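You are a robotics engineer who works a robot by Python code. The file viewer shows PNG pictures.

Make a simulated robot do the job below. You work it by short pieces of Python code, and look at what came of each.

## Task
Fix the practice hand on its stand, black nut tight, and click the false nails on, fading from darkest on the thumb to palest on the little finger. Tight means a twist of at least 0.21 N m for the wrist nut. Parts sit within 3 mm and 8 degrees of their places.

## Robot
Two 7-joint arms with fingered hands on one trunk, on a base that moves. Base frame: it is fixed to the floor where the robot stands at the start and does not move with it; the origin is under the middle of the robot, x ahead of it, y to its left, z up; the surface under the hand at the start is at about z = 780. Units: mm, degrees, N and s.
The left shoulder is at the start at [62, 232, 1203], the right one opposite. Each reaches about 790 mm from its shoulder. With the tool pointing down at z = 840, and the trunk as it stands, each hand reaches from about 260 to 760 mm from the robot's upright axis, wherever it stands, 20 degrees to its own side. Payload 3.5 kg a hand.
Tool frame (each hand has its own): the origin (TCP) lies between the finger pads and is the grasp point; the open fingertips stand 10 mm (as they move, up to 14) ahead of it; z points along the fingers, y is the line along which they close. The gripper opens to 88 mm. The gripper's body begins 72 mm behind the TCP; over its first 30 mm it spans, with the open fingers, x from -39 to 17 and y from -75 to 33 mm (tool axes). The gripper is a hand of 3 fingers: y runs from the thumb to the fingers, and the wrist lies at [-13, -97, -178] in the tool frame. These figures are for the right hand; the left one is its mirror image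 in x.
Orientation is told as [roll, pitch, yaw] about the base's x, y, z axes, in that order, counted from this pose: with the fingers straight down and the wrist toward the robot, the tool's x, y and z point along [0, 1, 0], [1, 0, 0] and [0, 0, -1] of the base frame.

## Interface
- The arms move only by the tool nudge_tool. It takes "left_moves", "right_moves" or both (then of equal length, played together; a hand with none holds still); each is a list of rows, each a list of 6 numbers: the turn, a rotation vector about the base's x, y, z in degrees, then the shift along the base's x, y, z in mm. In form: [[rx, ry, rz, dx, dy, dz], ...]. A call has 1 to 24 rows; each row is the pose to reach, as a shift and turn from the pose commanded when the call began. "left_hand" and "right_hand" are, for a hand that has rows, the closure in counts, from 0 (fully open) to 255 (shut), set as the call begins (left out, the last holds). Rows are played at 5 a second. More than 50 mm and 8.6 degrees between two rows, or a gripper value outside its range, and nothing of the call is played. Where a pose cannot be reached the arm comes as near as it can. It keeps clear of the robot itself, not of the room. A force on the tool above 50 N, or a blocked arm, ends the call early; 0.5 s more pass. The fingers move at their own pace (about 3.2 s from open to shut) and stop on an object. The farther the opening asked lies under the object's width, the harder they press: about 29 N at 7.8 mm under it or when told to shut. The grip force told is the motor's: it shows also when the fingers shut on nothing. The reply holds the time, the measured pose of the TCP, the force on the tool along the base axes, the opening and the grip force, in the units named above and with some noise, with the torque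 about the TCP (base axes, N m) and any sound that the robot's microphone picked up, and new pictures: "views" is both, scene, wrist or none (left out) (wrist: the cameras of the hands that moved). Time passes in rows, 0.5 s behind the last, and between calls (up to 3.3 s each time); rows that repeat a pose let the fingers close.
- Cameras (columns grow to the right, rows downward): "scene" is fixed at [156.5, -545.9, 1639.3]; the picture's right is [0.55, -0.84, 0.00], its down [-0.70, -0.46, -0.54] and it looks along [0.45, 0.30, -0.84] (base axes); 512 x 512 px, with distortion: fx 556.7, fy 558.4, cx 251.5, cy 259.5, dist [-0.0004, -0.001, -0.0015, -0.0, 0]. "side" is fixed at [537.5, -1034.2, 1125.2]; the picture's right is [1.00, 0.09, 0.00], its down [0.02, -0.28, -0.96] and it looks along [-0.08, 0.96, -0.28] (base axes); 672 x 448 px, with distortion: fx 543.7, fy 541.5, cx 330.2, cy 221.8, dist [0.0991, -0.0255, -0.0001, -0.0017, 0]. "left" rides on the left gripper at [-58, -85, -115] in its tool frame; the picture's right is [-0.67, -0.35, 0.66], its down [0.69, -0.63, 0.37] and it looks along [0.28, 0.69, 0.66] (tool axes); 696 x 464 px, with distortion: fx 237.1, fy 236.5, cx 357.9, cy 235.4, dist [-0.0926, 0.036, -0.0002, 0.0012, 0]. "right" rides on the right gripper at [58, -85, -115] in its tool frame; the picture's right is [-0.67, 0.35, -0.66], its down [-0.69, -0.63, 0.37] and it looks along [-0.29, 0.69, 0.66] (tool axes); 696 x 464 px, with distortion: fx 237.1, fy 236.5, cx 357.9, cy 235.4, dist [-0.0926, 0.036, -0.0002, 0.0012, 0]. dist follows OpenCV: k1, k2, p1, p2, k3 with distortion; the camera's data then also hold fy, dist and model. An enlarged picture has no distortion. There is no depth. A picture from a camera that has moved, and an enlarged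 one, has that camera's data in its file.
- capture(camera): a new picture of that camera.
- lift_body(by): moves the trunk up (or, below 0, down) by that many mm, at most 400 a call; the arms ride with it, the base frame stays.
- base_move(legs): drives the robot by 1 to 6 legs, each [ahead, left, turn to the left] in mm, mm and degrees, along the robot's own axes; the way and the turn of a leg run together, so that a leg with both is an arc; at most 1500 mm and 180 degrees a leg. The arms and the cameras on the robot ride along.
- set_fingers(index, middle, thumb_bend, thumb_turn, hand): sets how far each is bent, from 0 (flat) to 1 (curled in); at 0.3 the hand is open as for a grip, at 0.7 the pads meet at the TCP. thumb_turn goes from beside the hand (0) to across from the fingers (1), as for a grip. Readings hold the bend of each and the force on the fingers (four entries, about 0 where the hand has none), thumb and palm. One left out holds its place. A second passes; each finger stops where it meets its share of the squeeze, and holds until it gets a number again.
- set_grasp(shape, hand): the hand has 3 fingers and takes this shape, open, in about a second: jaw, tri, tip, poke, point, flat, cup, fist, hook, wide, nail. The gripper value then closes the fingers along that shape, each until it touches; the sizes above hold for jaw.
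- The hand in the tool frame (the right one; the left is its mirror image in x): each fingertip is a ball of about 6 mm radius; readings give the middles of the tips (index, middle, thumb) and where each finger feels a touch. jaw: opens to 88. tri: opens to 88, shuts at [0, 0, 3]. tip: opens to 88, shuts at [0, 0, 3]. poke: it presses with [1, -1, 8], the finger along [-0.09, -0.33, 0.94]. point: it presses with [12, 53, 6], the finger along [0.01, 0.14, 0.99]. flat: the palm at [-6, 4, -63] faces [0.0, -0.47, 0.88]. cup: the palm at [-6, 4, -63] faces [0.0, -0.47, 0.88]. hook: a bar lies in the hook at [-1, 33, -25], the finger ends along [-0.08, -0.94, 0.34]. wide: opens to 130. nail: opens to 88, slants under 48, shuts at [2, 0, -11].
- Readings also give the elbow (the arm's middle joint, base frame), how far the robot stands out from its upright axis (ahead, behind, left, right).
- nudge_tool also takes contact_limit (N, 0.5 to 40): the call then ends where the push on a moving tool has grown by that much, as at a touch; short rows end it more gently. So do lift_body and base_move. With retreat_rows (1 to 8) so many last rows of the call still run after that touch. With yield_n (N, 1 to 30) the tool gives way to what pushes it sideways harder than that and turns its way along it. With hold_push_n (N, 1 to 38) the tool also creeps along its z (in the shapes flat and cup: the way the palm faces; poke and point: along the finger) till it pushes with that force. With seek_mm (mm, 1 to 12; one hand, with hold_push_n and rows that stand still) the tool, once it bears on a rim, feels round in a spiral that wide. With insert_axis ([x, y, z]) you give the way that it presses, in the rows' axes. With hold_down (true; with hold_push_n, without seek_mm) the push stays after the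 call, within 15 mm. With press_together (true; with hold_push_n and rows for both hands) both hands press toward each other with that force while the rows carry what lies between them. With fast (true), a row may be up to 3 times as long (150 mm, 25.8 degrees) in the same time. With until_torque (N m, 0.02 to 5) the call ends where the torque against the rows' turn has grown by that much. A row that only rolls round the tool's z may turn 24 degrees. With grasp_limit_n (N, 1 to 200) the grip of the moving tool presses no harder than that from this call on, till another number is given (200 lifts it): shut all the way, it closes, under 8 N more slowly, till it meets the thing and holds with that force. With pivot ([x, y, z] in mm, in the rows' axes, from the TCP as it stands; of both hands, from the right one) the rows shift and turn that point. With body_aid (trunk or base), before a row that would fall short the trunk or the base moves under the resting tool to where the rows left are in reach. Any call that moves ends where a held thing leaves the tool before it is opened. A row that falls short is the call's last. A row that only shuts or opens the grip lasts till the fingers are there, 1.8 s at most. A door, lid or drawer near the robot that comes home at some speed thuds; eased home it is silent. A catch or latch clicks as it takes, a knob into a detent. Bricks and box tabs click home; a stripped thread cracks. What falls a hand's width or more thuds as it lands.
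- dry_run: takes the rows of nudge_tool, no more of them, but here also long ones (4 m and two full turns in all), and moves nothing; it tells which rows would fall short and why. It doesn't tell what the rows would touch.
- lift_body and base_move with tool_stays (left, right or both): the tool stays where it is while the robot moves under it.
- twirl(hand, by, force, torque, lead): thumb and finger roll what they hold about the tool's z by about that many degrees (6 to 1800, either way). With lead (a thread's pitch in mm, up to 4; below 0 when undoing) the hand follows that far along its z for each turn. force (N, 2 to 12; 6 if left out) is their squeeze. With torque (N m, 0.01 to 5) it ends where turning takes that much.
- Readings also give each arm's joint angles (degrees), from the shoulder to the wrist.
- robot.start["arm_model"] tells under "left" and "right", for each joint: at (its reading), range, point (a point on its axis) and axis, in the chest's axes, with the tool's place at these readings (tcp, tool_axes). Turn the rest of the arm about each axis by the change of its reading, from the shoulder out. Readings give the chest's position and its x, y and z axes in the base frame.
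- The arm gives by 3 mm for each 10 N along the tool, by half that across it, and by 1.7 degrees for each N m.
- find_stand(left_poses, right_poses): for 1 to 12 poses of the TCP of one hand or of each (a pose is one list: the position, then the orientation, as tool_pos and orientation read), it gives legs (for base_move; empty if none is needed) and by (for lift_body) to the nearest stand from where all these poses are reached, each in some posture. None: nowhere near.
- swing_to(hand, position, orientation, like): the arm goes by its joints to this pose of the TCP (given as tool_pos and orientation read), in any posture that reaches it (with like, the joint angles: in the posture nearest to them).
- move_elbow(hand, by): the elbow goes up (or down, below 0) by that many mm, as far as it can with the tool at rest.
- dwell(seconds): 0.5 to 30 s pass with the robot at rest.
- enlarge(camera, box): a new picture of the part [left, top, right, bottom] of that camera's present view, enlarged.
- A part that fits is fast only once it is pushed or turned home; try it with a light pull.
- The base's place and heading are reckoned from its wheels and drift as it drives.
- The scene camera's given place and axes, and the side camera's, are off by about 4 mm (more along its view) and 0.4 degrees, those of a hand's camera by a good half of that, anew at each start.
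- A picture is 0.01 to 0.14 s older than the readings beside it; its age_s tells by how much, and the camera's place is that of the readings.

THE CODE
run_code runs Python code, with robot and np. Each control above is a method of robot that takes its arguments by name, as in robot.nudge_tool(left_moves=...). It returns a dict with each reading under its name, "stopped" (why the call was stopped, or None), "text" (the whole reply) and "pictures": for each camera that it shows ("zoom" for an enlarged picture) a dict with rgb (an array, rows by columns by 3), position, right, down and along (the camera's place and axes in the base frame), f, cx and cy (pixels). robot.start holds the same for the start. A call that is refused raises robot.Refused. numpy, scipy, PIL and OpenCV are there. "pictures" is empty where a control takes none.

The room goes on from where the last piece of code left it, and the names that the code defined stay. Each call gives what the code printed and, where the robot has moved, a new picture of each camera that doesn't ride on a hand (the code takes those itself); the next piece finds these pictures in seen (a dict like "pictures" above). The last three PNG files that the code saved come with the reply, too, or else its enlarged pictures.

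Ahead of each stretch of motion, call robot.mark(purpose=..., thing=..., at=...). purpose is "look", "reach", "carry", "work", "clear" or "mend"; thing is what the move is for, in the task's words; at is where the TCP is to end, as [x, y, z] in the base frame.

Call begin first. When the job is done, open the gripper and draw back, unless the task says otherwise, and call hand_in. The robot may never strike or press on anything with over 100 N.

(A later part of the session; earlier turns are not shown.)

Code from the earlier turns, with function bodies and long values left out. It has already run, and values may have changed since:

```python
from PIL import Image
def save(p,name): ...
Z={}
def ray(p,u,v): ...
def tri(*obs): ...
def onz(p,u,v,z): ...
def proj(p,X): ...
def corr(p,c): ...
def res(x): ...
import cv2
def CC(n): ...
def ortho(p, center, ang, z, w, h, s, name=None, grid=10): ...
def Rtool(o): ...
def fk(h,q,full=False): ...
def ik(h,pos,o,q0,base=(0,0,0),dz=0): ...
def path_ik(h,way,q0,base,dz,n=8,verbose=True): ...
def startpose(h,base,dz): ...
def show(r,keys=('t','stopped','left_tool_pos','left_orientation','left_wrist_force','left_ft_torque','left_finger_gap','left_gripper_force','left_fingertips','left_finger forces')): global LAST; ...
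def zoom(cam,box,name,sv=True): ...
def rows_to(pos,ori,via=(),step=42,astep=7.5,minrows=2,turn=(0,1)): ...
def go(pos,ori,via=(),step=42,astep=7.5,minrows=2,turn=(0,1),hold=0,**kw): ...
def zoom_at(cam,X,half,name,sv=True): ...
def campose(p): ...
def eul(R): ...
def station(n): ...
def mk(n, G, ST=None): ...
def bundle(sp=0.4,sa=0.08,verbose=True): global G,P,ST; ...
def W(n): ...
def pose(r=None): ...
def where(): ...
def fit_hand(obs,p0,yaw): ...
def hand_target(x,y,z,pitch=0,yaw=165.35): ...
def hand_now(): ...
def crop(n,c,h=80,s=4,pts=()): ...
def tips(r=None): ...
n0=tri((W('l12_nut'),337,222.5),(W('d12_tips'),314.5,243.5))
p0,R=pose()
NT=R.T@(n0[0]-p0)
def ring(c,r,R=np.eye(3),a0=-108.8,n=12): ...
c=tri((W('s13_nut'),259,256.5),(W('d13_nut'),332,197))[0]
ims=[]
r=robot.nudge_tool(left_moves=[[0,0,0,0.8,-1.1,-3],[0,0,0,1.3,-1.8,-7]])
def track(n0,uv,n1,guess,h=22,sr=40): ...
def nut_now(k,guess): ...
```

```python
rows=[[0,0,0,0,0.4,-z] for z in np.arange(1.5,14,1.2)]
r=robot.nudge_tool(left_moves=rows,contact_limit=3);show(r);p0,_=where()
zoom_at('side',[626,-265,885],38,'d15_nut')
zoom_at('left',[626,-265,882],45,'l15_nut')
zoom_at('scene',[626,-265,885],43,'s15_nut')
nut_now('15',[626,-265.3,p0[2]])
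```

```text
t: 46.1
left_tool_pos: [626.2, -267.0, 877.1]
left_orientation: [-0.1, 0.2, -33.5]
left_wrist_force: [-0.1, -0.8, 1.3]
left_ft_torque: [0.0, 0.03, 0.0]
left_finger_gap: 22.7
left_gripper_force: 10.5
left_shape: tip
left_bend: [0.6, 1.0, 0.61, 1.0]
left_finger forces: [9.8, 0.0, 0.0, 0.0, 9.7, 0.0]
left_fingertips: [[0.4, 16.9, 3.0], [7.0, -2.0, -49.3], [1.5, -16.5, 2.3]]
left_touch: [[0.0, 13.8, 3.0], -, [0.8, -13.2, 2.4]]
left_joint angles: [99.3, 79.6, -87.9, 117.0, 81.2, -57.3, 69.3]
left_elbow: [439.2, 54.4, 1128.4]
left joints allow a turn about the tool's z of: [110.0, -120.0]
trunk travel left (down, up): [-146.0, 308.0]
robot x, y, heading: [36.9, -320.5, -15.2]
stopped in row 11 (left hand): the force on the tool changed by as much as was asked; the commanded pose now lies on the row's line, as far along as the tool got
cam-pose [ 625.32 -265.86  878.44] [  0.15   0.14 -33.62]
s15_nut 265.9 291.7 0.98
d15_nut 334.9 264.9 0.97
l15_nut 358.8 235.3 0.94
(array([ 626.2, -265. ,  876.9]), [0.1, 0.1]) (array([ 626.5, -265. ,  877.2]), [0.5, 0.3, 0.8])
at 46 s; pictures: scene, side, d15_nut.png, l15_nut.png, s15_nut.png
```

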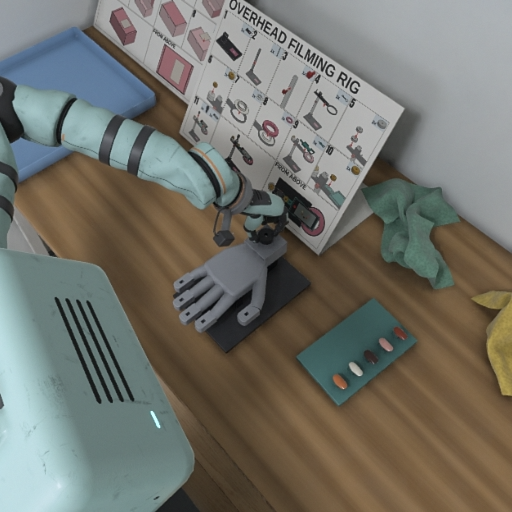

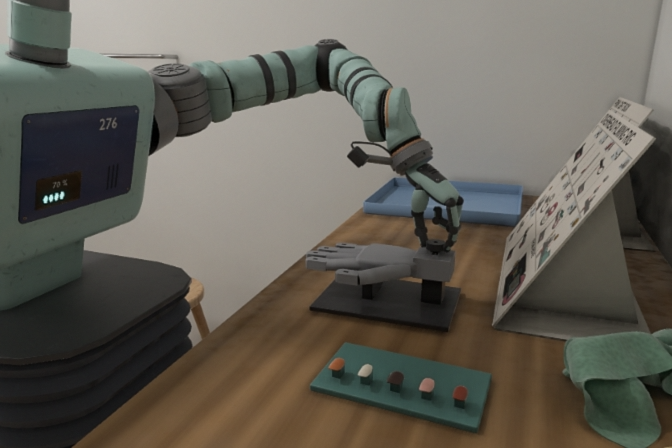

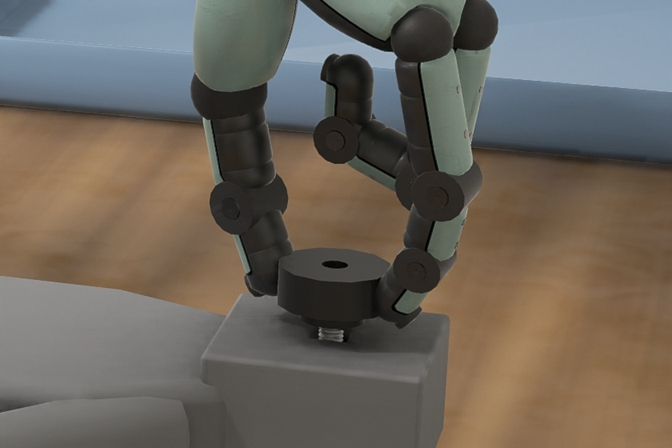

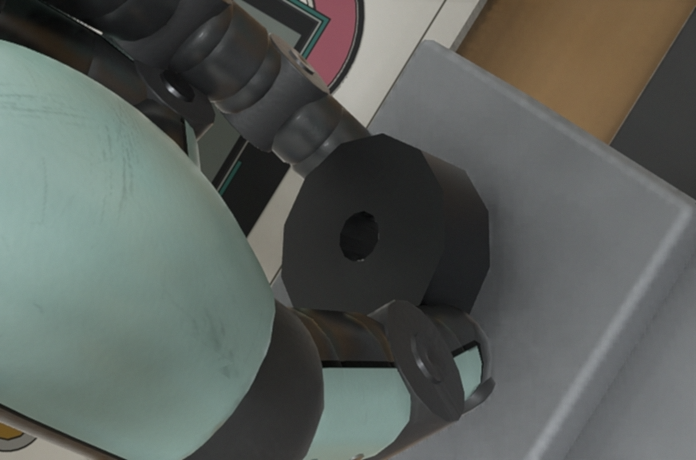

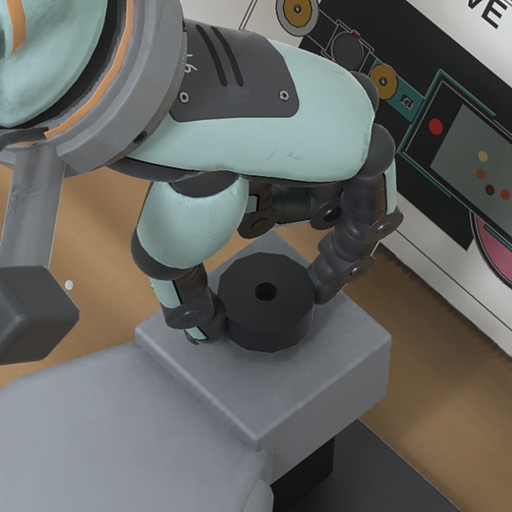

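```python
robot.mark(purpose='work',thing='black nut',at=[626,-265,873])
r=robot.twirl(hand='left',by=720,lead=1.0,torque=0.26);show(r);p0,_=where()
zoom_at('side',[626,-265,885],38,'d16_nut')
zoom_at('left',[626,-265,880],45,'l16_nut')
zoom_at('scene',[626,-265,885],43,'s16_nut')
nut_now('16',[626,-265.3,p0[2]])
```

```text
t: 89.9
left_tool_pos: [628.1, -265.8, 875.0]
left_orientation: [-0.1, 0.2, -33.5]
left_wrist_force: [1.1, 0.2, 0.2]
left_ft_torque: [0.01, -0.04, 0.0]
left_finger_gap: 31.2
left_gripper_force: 0.1
left_shape: tip
left_bend: [0.55, 0.95, 0.57, 1.0]
left_finger forces: [0.0, 0.1, 0.0, 0.0, 0.0, 0.1]
left_fingertips: [[-1.4, 22.5, 2.8], [7.3, -3.2, -41.3], [2.3, -21.6, 2.8]]
left_joint angles: [99.0, 79.5, -87.9, 117.0, 80.8, -57.1, 69.5]
left_elbow: [440.6, 54.4, 1126.8]
trunk travel left (down, up): [-146.0, 308.0]
robot x, y, heading: [36.9, -320.5, -15.2]
fingers rolled: 719.0
strokes: 22
cam-pose [ 625.61 -267.01  875.15] [  0.01   0.18 -33.59]
s16_nut 264.7 291.6 0.42
d16_nut 334.4 274.9 0.97
l16_nut 368.8 228.9 0.71
(array([ 626.9, -264. ,  874.3]), [0.6, 0.6]) (array([ 626.5, -265.2,  875. ]), [1.1, 0.7, 0.8])
at 90 s; pictures: scene, side, d16_nut.png, l16_nut.png, s16_nut.png
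```

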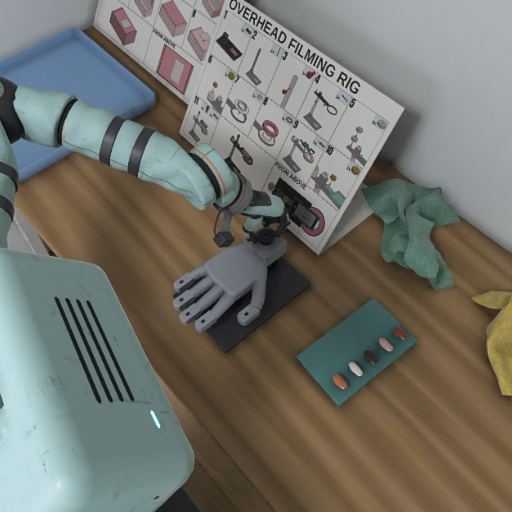

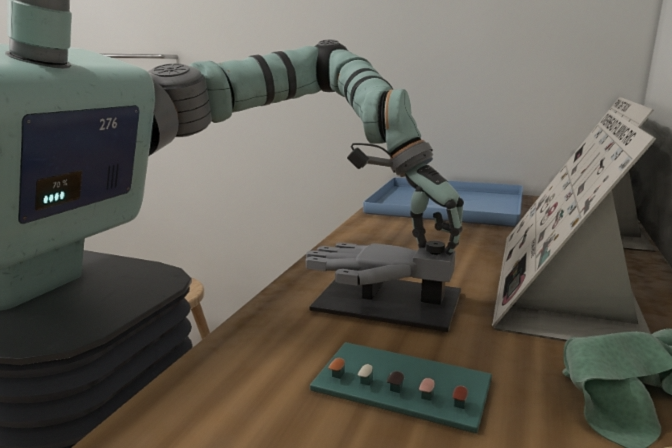

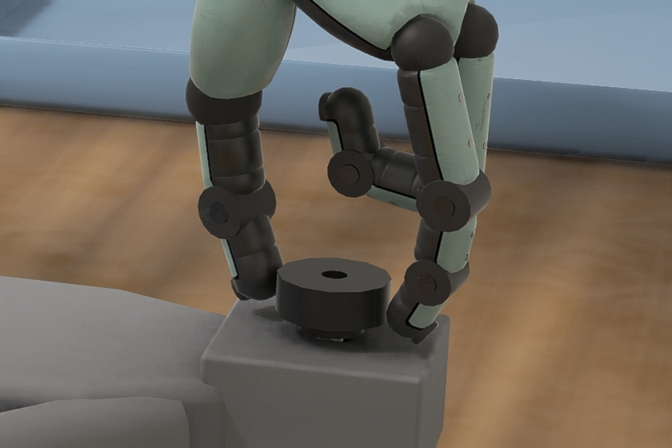

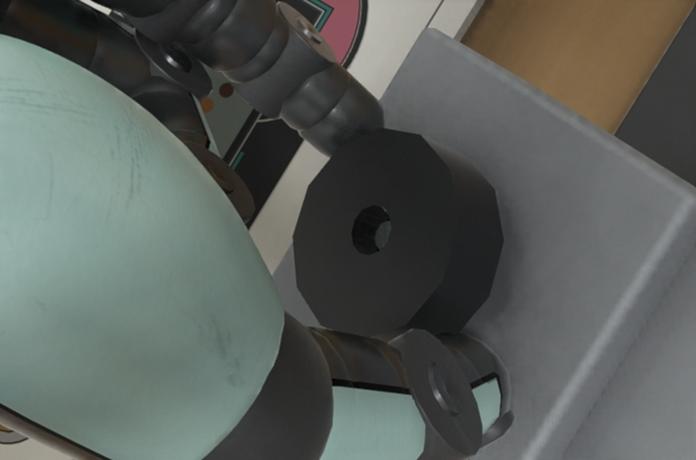

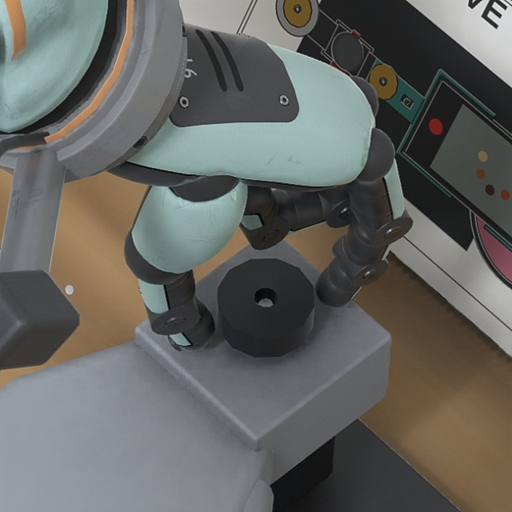

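```python
r=robot.nudge_tool(left_moves=[[0]*6],grasp_limit_n=200);print(r['left_finger_gap'],r['left_ft_torque'])
r=robot.twirl(hand='left',by=960,lead=1.2,torque=0.26);show(r);p0,_=where()
zoom_at('side',[626,-265,885],38,'d17_nut')
zoom_at('left',[626,-265,880],45,'l17_nut')
zoom_at('scene',[626,-265,885],43,'s17_nut')
nut_now('17',[626,-265.3,p0[2]])
```

```text
31.3 [-0.01, -0.02, 0.03]
t: 152.7
left_tool_pos: [625.6, -254.2, 875.5]
left_orientation: [0.3, 0.0, 44.8]
left_wrist_force: [-1.0, 3.6, -0.6]
left_mean force: [-1.67, 4.0, 0.05]
left_ft_torque: [0.01, 0.0, -0.02]
left_finger_gap: 6.2
left_gripper_force: 9.1
left_shape: tip
left_bend: [0.71, 1.0, 0.6, 1.0]
left_finger forces: [4.1, 0.1, 0.0, 0.0, 3.6, 0.1]
left_fingertips: [[-3.9, -0.8, 1.6], [7.1, -1.1, -48.6], [1.5, -13.5, 1.2]]
left_touch: [[-6.9, -4.3, 1.9], -, [-2.5, -13.3, 0.4]]
left_joint angles: [124.1, 56.3, -114.9, 107.7, 110.3, -100.6, 165.9]
left_elbow: [473.0, -73.5, 1195.6]
trunk travel left (down, up): [-146.0, 309.0]
robot x, y, heading: [37.0, -320.5, -15.2]
fingers rolled: 682.0
strokes: 20
stopped: the grip shut on nothing
cam-pose [ 626.17 -253.97  874.21] [ 0.33  0.02 44.62]
s17_nut 263.5 297.2 0.2
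d17_nut 341.4 291.9 0.68
l17_nut 385.7 226.0 0.48
(array([ 628.6, -262.8,  869.2]), [0.2, 0.2]) (array([ 628.7, -262.9,  869.2]), [0.2, 0.2, 0.3])
at 153 s; pictures: scene, side, d17_nut.png, l17_nut.png, s17_nut.png
```

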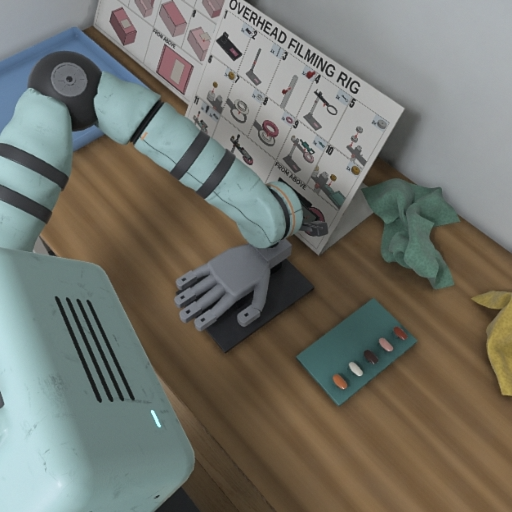

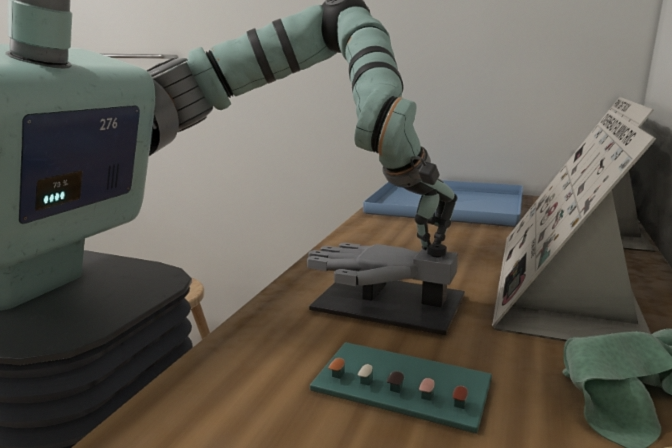

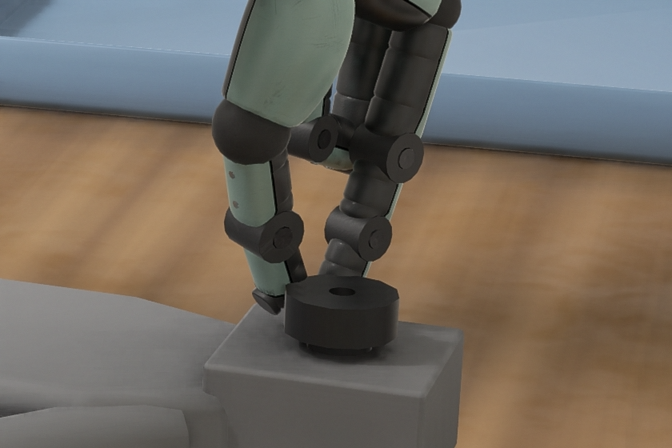

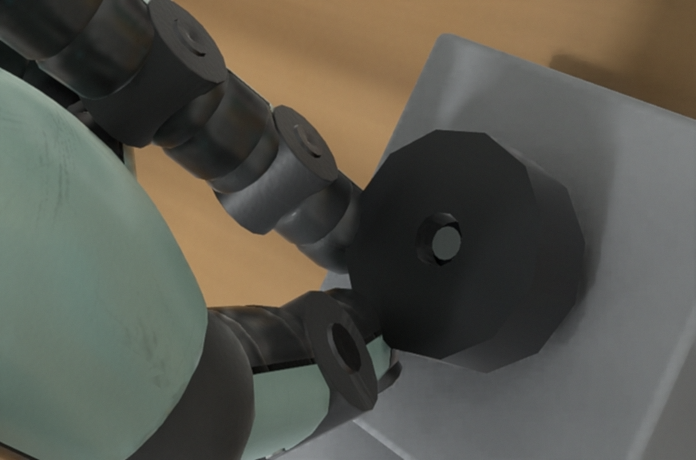

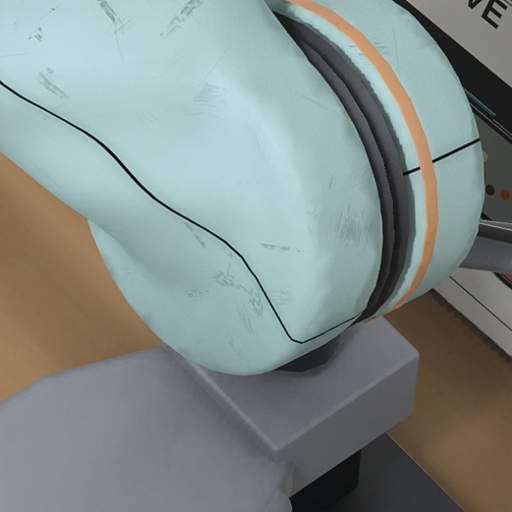

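```python
print(r['text'])
print('nut',tri((W('d17_nut'),342.5,291),(W('l17_nut'),439,239)))
zoom('scene',[165,215,325,365],'s17_stand')
zoom('side',[300,225,475,340],'d17_stand')
Z['l17_full']=robot.capture(camera='left')['pictures']['left'];save(Z['l17_full'],'l17_full.png')
```

```text
t: 152.7
left_tool_pos: [625.6, -254.2, 875.5]
left_orientation: [0.3, 0.0, 44.8]
left_wrist_force: [-1.0, 3.6, -0.6]
left_mean force: [-1.67, 4.0, 0.05]
left_ft_torque: [0.01, 0.0, -0.02]
left_finger_gap: 6.2
left_gripper_force: 9.1
left_shape: tip
left_bend: [0.71, 1.0, 0.6, 1.0]
left_finger forces: [4.1, 0.1, 0.0, 0.0, 3.6, 0.1]
left_fingertips: [[-3.9, -0.8, 1.6], [7.1, -1.1, -48.6], [1.5, -13.5, 1.2]]
left_touch: [[-6.9, -4.3, 1.9], -, [-2.5, -13.3, 0.4]]
left_joint angles: [124.1, 56.3, -114.9, 107.7, 110.3, -100.6, 165.9]
left_elbow: [473.0, -73.5, 1195.6]
right_tool_pos: [242.1, -827.9, 860.5]
right_orientation: [0.3, 7.2, -15.2]
right_wrist_force: [0.3, 0.1, 0.3]
right_mean force: [-0.01, -0.12, 0.03]
right_ft_torque: [-0.02, 0.01, 0.01]
right_finger_gap: 87.9
right_gripper_force: 0.1
right_shape: jaw
right_bend: [0.3, 0.3, 0.3, 0.97]
right_finger forces: [0.0, 0.0, 0.0, 0.0, 0.0, 0.1]
right_fingertips: [[5.2, 49.9, 2.1], [-10.0, 50.1, 3.1], [-0.6, -49.6, 1.2]]
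right_joint angles: [23.0, 146.7, -55.9, 138.0, 18.8, -0.5, 105.2]
right_elbow: [19.4, -758.5, 1292.3]
trunk travel left (down, up): [-146.0, 309.0]
robot x, y, heading: [37.0, -320.5, -15.2]
stands out: [584.0, 256.0, 427.0, 512.0]
chest position: [84.0, -334.1, 1062.2]
chest axes: [[0.9343, -0.2531, -0.251], [0.2615, 0.9652, 0.0002], [0.2422, -0.0659, 0.968]]
fingers rolled: 682.0
strokes: 20
stopped: the grip shut on nothing
nut (array([ 627.2, -274.7,  873.3]), [0.1, 0.1])
at 153 s; pictures: s17_stand.png, d17_stand.png, l17_full.png
```

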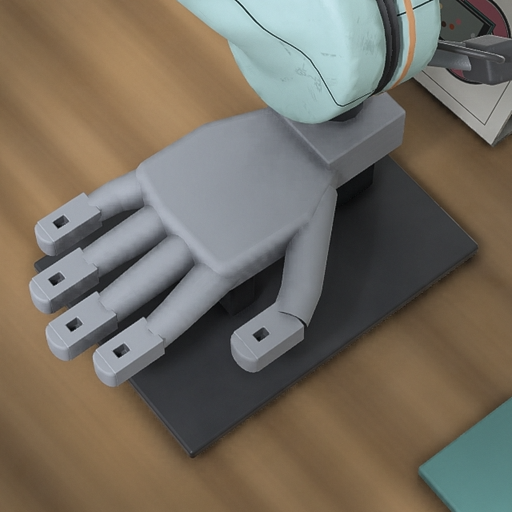

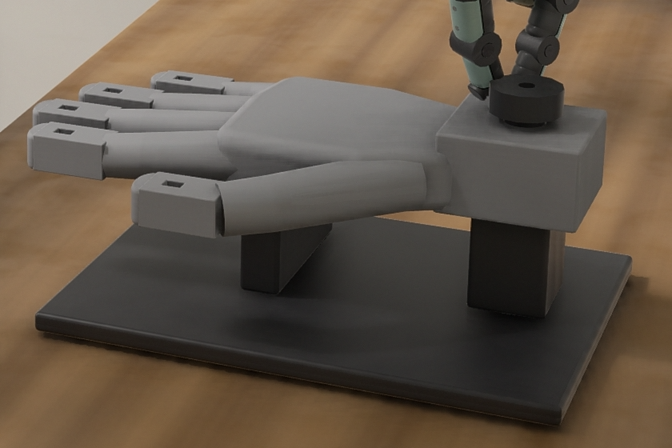

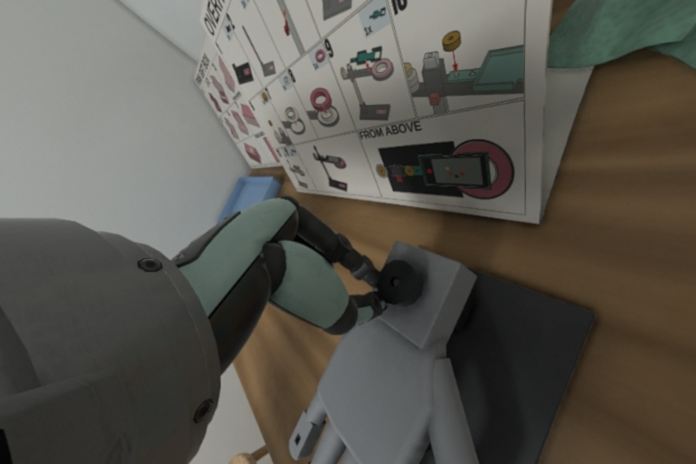

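```python
o17=[('k0','s17_stand',260.5,334),('k1','s17_stand',121,351),('k2','s17_stand',74,324),('k3','s17_stand',57.5,278.5),('k4','s17_stand',61,221.5),
('k0','d17_stand',173,184),('k1','d17_stand',63.5,131.5),('k2','d17_stand',69,109),('k3','d17_stand',114,91),('k4','d17_stand',183,78)]
hp,hR=fit_hand(o17,[627,-275,858],162)
print(tri((W('s17_stand'),481,249),(W('d17_stand'),561,410)),tri((W('s17_stand'),191,453),(W('d17_stand'),36,315)))
p0,R=pose()
rows=rows_to([626,-276,905],[0,0,-10],via=[p0+[-1,2,20]]);print(len(rows),robot.dry_run(left_moves=rows)['text'])
```

```text
hand [ 626.91 -274.4   859.62   -0.46    0.42  161.81] rms 0.425253942224916
[[ 0.31  0.16  0.02 -0.73 -0.09 -0.28  0.9   0.06 -0.54  0.66]
 [ 0.36 -0.35  0.53  0.29  0.19 -0.23  0.52 -0.58 -0.13  0.06]]
(array([ 633.5, -366.7,  786.3]), [0.7, 0.7]) (array([ 444.8, -302.6,  785.5]), [0.1, 0.1])
10 every row is in reach
left fingertips at the last pose, as now bent (base frame): [[624.0, -281.0, 904.0], [625.0, -270.0, 955.0], [612.0, -273.0, 905.0]]
at 153 s; pictures: scene, side
```

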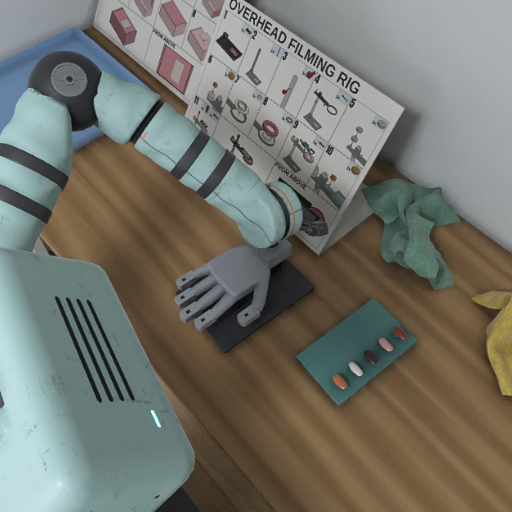

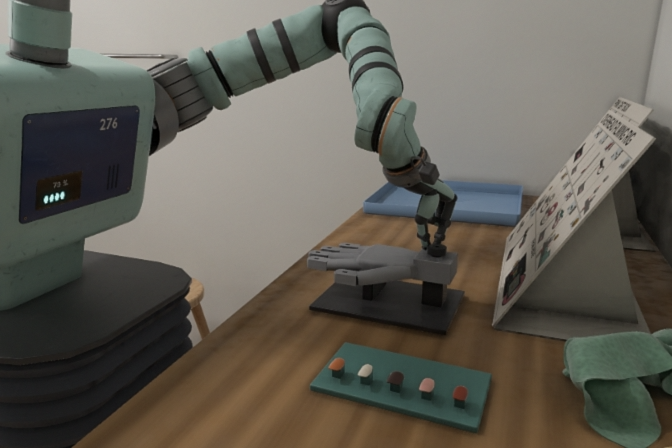

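```python
NUT=np.array([627.1,-274.6,873.3])
for uv in[(440,129),(487,133),(393,155),(440,358),(391,349)]:
    d=onz(W('l17_nut'),*uv,NUT[2])-NUT;print(np.degrees(np.arctan2(d[1],d[0]))%30,np.hypot(d[0],d[1]))
robot.mark(purpose='mend',thing='black nut',at=[627,-275,874])
p0,R=pose()
r=go([626.5,-276,899],[0,0,-20],via=[p0+[-2,3,10],p0+[-2,-2,22]],turn=(0.2,1),left_hand=110)
r=robot.set_grasp(shape='tri',hand='left');show(r);where()
zoom_at('side',[626,-270,885],45,'d18_nut')
zoom_at('left',NUT,50,'l18_nut')
zoom_at('scene',[626,-270,885],43,'s18_nut')
```

```text
10.961883847716699 13.879416852455025
12.32947550211749 13.96393807992534
12.236811959628547 13.529425325599878
12.608303839281547 13.807606022784395
13.622453260927074 14.092380037456683
t: 155.9
left_tool_pos: [627.5, -278.0, 900.1]
left_orientation: [0.0, 0.1, -19.6]
left_wrist_force: [-0.5, 0.1, 0.4]
left_ft_torque: [0.01, -0.04, 0.01]
left_finger_gap: 50.6
left_gripper_force: 0.1
left_shape: tip
left_bend: [0.47, 0.93, 0.47, 1.0]
left_finger forces: [0.0, 0.0, 0.0, 0.0, 0.0, 0.0]
left_fingertips: [[-0.3, 29.5, 3.2], [7.7, -2.6, -40.3], [-0.5, -32.4, 2.8]]
left_joint angles: [112.6, 75.7, -98.5, 118.0, 81.9, -66.0, 92.2]
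left_elbow: [448.5, 30.2, 1163.2]
left joints allow a turn about the tool's z of: [120.0, -100.0]
trunk travel left (down, up): [-146.0, 309.0]
robot x, y, heading: [36.9, -320.5, -15.2]
t: 156.8
left_tool_pos: [626.4, -279.9, 899.7]
left_orientation: [-0.1, 0.1, -19.5]
left_wrist_force: [-0.6, 0.1, 0.1]
left_ft_torque: [-0.02, 0.02, -0.01]
left_finger_gap: 81.4
left_gripper_force: 0.1
left_shape: tri
left_bend: [0.3, 0.33, 0.34, 0.98]
left_finger forces: [0.1, 0.0, 0.1, 0.0, 0.0, 0.0]
left_fingertips: [[-6.8, 49.1, 1.9], [7.3, 46.6, 3.1], [0.1, -49.1, 0.6]]
left_joint angles: [112.5, 75.7, -98.5, 118.1, 81.7, -66.1, 92.5]
left_elbow: [448.5, 30.2, 1163.2]
trunk travel left (down, up): [-146.0, 309.0]
robot x, y, heading: [36.9, -320.5, -15.2]
cam-pose [ 626.95 -279.37  900.46] [  0.01  -0.03 -19.71]
at 157 s; pictures: scene, side, d18_nut.png, l18_nut.png, s18_nut.png
```

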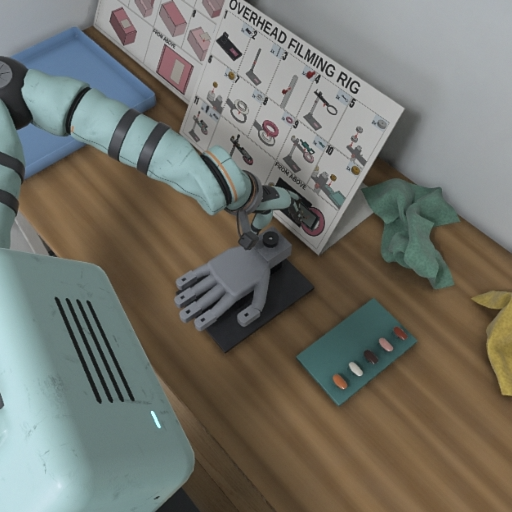

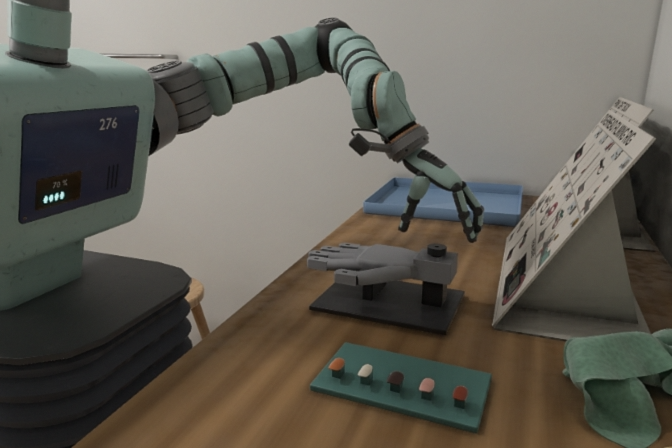

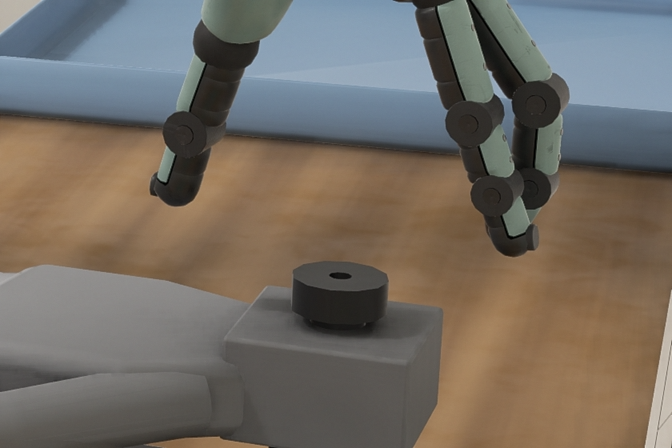

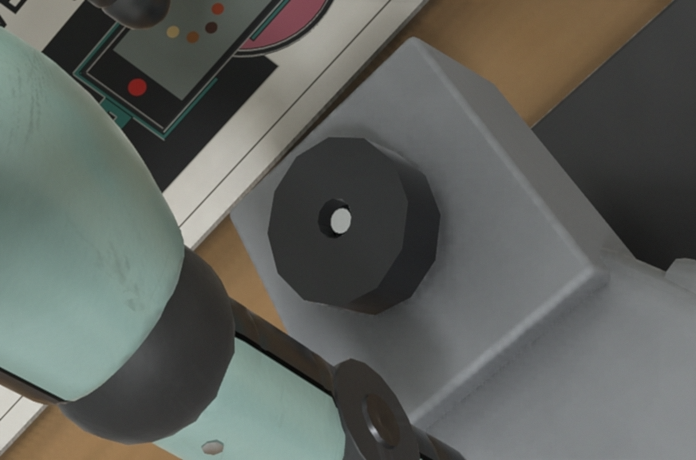

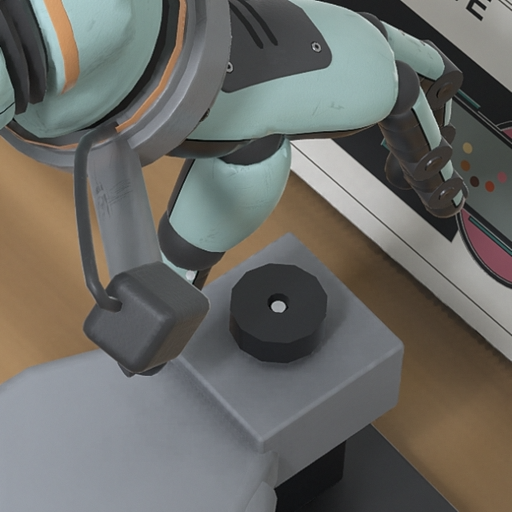

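```python
t=tri((W('s18_nut'),278.5,303),(W('d18_nut'),341,276),(W('l18_nut'),335,218.5));print(t,tri((W('s18_nut'),278.5,303),(W('d18_nut'),341,276)))
NUT=t[0]
tp=tips();print(tp,proj(W('d18_nut'),tp))
r=go(NUT+[0,-0.9,0.5],[0,0,-19.7],minrows=5,left_hand=135,hold=2);where()
zoom_at('side',[626,-270,885],38,'d19_nut')
zoom_at('left',NUT,50,'l19_nut')
zoom_at('scene',[626,-270,885],43,'s19_nut')
tp=tips();print(tp,(tp[0]+tp[1])/4+tp[2]/2,proj(W('d19_nut'),tp),proj(W('l19_nut'),tp))
```

```text
(array([ 627.5, -274.4,  873.3]), [0.8, 0.2, 0.9]) (array([ 627.4, -273.6,  872.7]), [0.2, 0.2])
[[ 671.01 -301.94  896.08]
 [ 673.41 -287.83  894.88]
 [ 580.88 -262.34  897.32]] [[514.14 233.03]
 [514.31 222.2 ]
 [180.86 180.63]]
t: 158.5
left_tool_pos: [629.6, -273.5, 875.5]
left_orientation: [-0.1, 0.1, -19.5]
left_wrist_force: [-0.1, -0.5, 0.5]
left_mean force: [-0.12, -0.42, 0.32]
left_ft_torque: [0.01, 0.01, 0.0]
left_finger_gap: 40.4
left_gripper_force: 0.1
left_shape: tri
left_bend: [0.51, 0.52, 0.5, 1.0]
left_finger forces: [0.1, 0.0, 0.0, 0.0, 0.1, 0.1]
left_fingertips: [[-6.5, 25.8, 4.1], [8.4, 25.9, 3.9], [0.0, -26.9, 1.9]]
left_joint angles: [108.9, 75.1, -98.9, 117.9, 76.7, -64.0, 93.9]
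left_elbow: [452.8, 26.7, 1148.1]
left joints allow a turn about the tool's z of: [130.0, -100.0]
trunk travel left (down, up): [-146.0, 309.0]
robot x, y, heading: [36.9, -320.5, -15.2]
cam-pose [ 627.37 -274.94  874.97] [ -0.06   0.05 -19.77]
[[ 649.58 -289.41  868.35]
 [ 654.71 -275.42  868.53]
 [ 602.19 -265.47  870.59]] [ 627.17 -273.94  869.52] [[439.65 326.5 ]
 [453.45 307.54]
 [234.57 281.08]] [[329.21  89.17]
 [268.24 147.27]
 [435.08 388.61]]
at 158 s; pictures: scene, side, d19_nut.png, l19_nut.png, s19_nut.png
```

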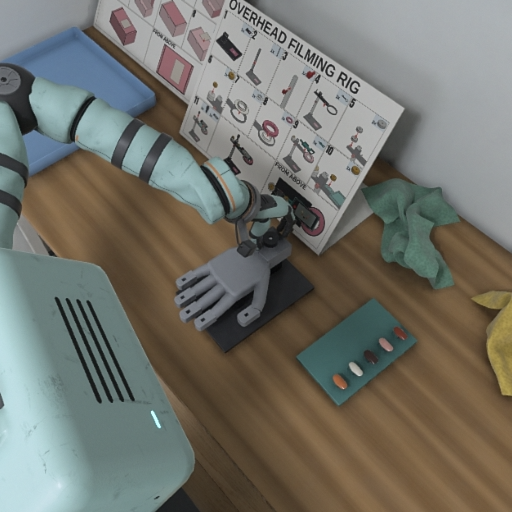

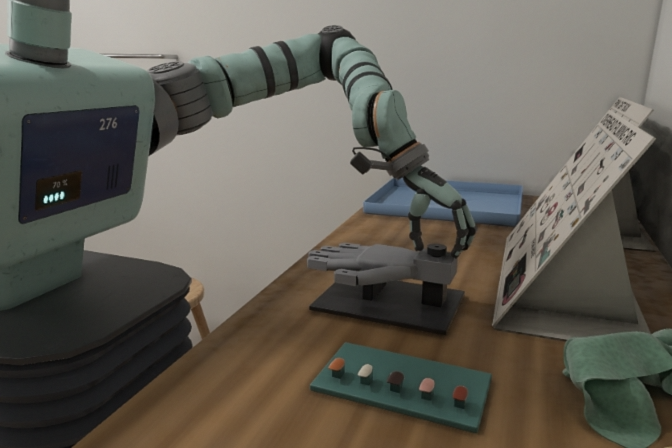

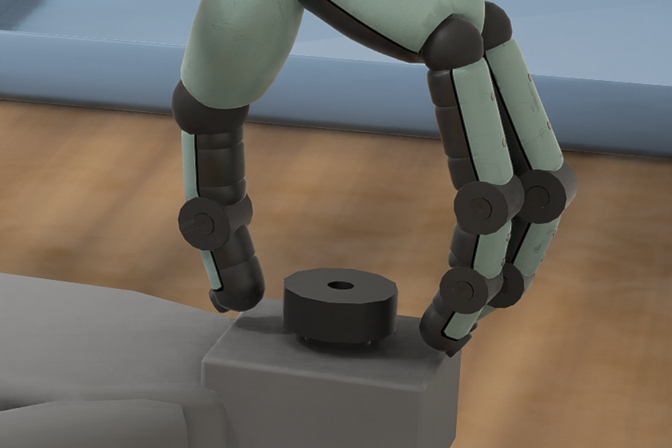

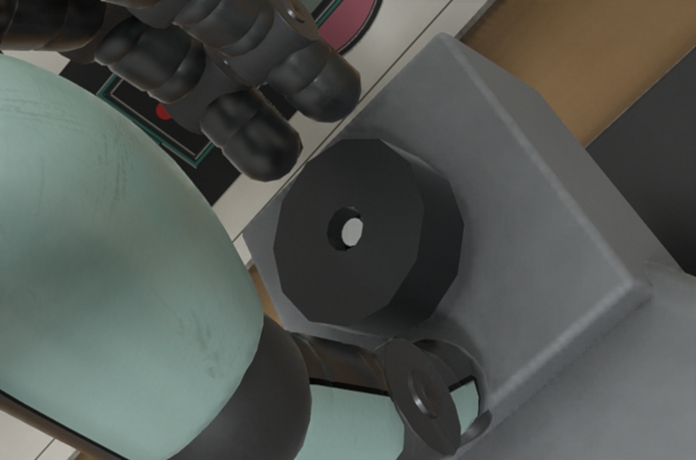

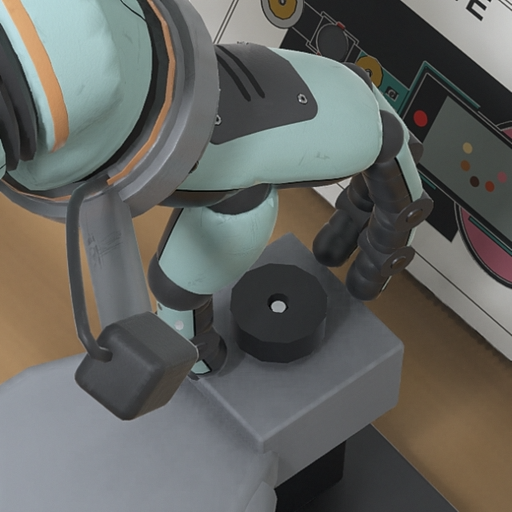

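```python
robot.mark(purpose='work',thing='black nut',at=[627,-275,874])
r=robot.nudge_tool(left_moves=[[0,0,0,-0.5,0,-0.5]]*5,left_hand=255);show(r);where()
zoom_at('scene',[626,-270,885],43,'s20_nut',sv=False);zoom_at('side',[626,-270,885],38,'d20_nut',sv=False)
if r['left_gripper_force']>20 and min(r['left_finger forces'][:2])>4 and np.linalg.norm(r['left_mean force'])<6:
    r=robot.nudge_tool(left_moves=[[0,0,-1.8*i,0,0,0] for i in range(1,25)],until_torque=0.26);show(r);where()
zoom_at('side',[626,-270,885],38,'d21_nut')
zoom_at('left',NUT,50,'l21_nut')
zoom_at('scene',[626,-270,885],43,'s21_nut')
```

```text
t: 160.9
left_tool_pos: [628.5, -273.1, 874.5]
left_orientation: [-0.1, 0.0, -19.5]
left_wrist_force: [3.1, 2.1, 0.4]
left_mean force: [2.64, 2.16, -0.03]
left_ft_torque: [-0.04, -0.02, 0.0]
left_finger_gap: 15.9
left_gripper_force: 29.2
left_shape: tri
left_bend: [0.61, 0.62, 0.6, 1.0]
left_finger forces: [17.9, 18.1, 0.0, 0.0, 28.3, 0.0]
left_fingertips: [[-6.2, 14.6, 3.4], [5.0, 13.5, 3.0], [0.1, -16.8, 2.3]]
left_touch: [[-4.3, 13.0, 4.1], [3.4, 12.1, 2.4], [-0.7, -13.9, 2.6]]
left_joint angles: [108.8, 75.2, -98.9, 118.0, 76.5, -64.1, 94.1]
left_elbow: [452.1, 24.9, 1150.4]
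left joints allow a turn about the tool's z of: [130.0, -100.0]
trunk travel left (down, up): [-146.0, 309.0]
robot x, y, heading: [36.9, -320.5, -15.2]
cam-pose [ 628.92 -273.29  874.14] [  0.03   0.06 -19.78]
t: 166.7
left_tool_pos: [628.2, -273.3, 874.4]
left_orientation: [0.1, -0.3, -45.6]
left_wrist_force: [2.8, -2.3, -0.4]
left_ft_torque: [-0.01, -0.03, 0.21]
left_finger_gap: 16.4
left_gripper_force: 28.7
left_shape: tri
left_bend: [0.6, 0.63, 0.6, 1.0]
left_finger forces: [16.4, 18.2, 0.1, 0.0, 26.2, 0.1]
left_fingertips: [[-5.8, 15.4, 3.7], [7.2, 14.0, 2.8], [2.1, -16.5, 2.4]]
left_touch: [[-3.5, 14.3, 4.6], [5.8, 12.2, 3.7], [1.8, -13.8, 2.6]]
left_joint angles: [106.0, 79.2, -98.0, 113.6, 86.7, -43.7, 48.5]
left_elbow: [438.0, 48.3, 1145.8]
left joints allow a turn about the tool's z of: [100.0, -130.0]
trunk travel left (down, up): [-147.0, 308.0]
robot x, y, heading: [36.9, -320.5, -15.2]
stopped in row 16 (left hand): the torque grew by the amount asked; the commanded pose is now the measured one
cam-pose [ 628.27 -274.09  873.93] [  0.14  -0.39 -45.87]
at 167 s; pictures: scene, side, d21_nut.png, l21_nut.png, s21_nut.png
```

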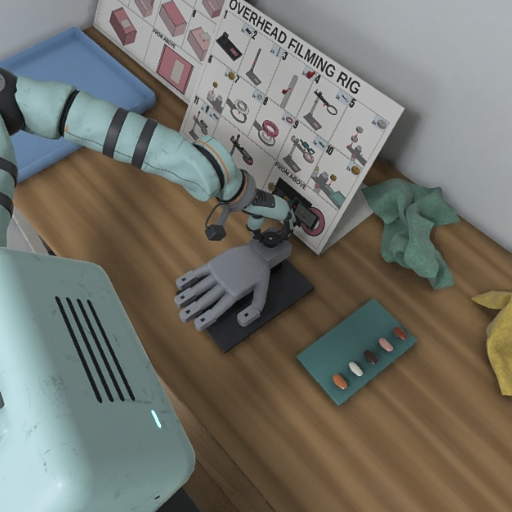

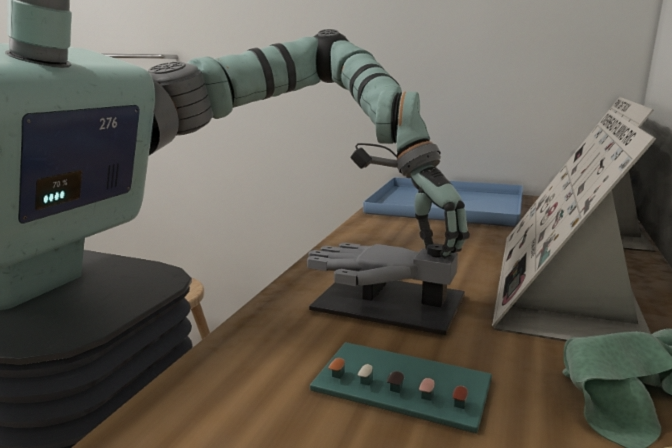

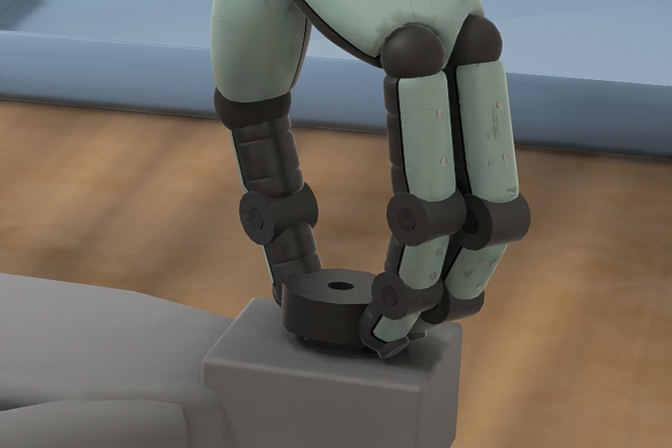

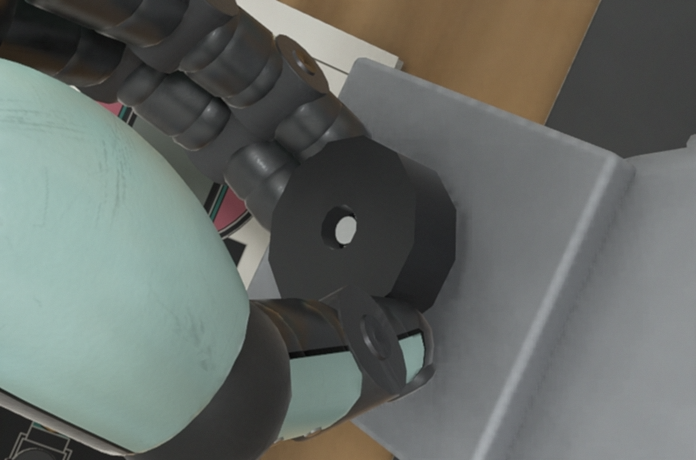

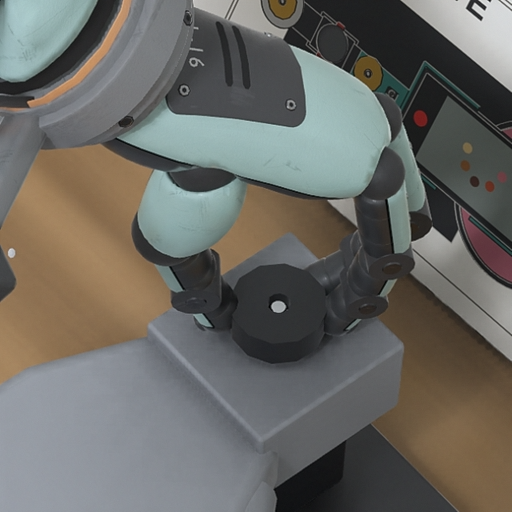

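```python
ims=[]
for n in['l19_nut','l21_nut','s20_nut','s21_nut']:
    im=ortho(W(n),NUT,0,NUT[2],(-20,20),(-20,20),10,grid=0);ims.append((255*(im/255.)**0.5).astype(np.uint8))
Image.fromarray(np.hstack(ims)).save('o1.png')
c=onz(W('l21_nut'),339,227,NUT[2])
for uv in[(366,136),(330,140),(399,158),(416,196),(415,243),(272,219),(271,266)]:
    d=onz(W('l21_nut'),*uv,NUT[2])-c;print(np.degrees(np.arctan2(d[1],d[0]))%30,np.hypot(d[0],d[1]))
```

```text
23.49698489907756 13.970994473290004
22.355690782323123 14.199891403717373
21.36275222125863 13.696660475889201
22.658333719722236 13.882955605009318
25.331466266954095 14.166252002563253
29.122816050671773 13.891657268224245
0.21023144573356944 13.72623221199145
at 167 s; pictures: o1.png
```

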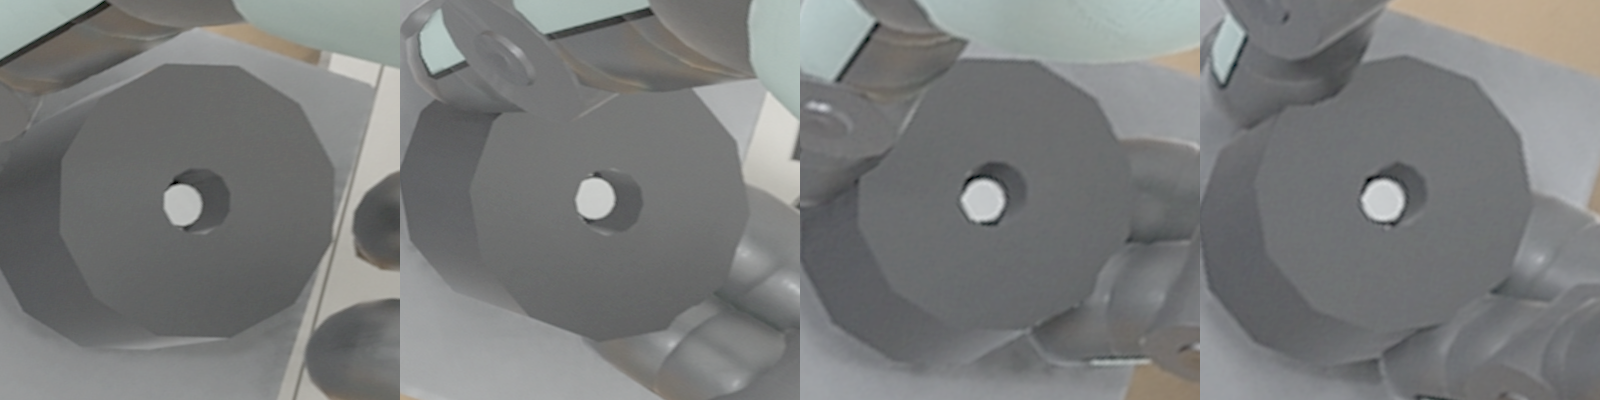

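```python
r=robot.nudge_tool(left_moves=[[0,0,-1.2*i,0,0,0] for i in range(1,6)]+[[0,0,-6,0,0,0]]*2,until_torque=0.12);show(r);where()
zoom_at('left',NUT,50,'l22_nut',sv=False)
zoom_at('scene',[626,-270,885],43,'s22_nut')
ims=[]
for n in['l21_nut','l22_nut','s21_nut','s22_nut']:
    im=ortho(W(n),NUT,0,NUT[2],(-20,20),(-20,20),10,grid=0);ims.append((255*(im/255.)**0.5).astype(np.uint8))
Image.fromarray(np.hstack(ims)).save('o1.png')
```

```text
t: 168.5
left_tool_pos: [627.2, -272.4, 873.4]
left_orientation: [0.3, -0.3, -51.7]
left_wrist_force: [0.7, 4.6, 0.2]
left_mean force: [0.78, 2.93, -0.17]
left_ft_torque: [-0.07, -0.01, 0.19]
left_finger_gap: 15.3
left_gripper_force: 29.0
left_shape: tri
left_bend: [0.6, 0.64, 0.6, 1.0]
left_finger forces: [11.1, 10.8, 0.1, 0.1, 23.4, 0.0]
left_fingertips: [[-12.2, 14.6, 3.9], [11.3, 13.2, 2.6], [2.5, -14.8, 1.0]]
left_touch: [[-11.0, 11.9, 4.2], [8.1, 10.5, 3.2], [0.9, -13.1, 0.8]]
left_joint angles: [105.1, 79.4, -97.2, 111.7, 93.5, -41.2, 35.4]
left_elbow: [438.2, 53.2, 1143.3]
left joints allow a turn about the tool's z of: [100.0, -130.0]
trunk travel left (down, up): [-147.0, 308.0]
robot x, y, heading: [36.9, -320.5, -15.1]
cam-pose [ 628.24 -271.53  873.52] [  0.38  -0.29 -51.92]
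at 169 s; pictures: scene, side, s22_nut.png, o1.png
```

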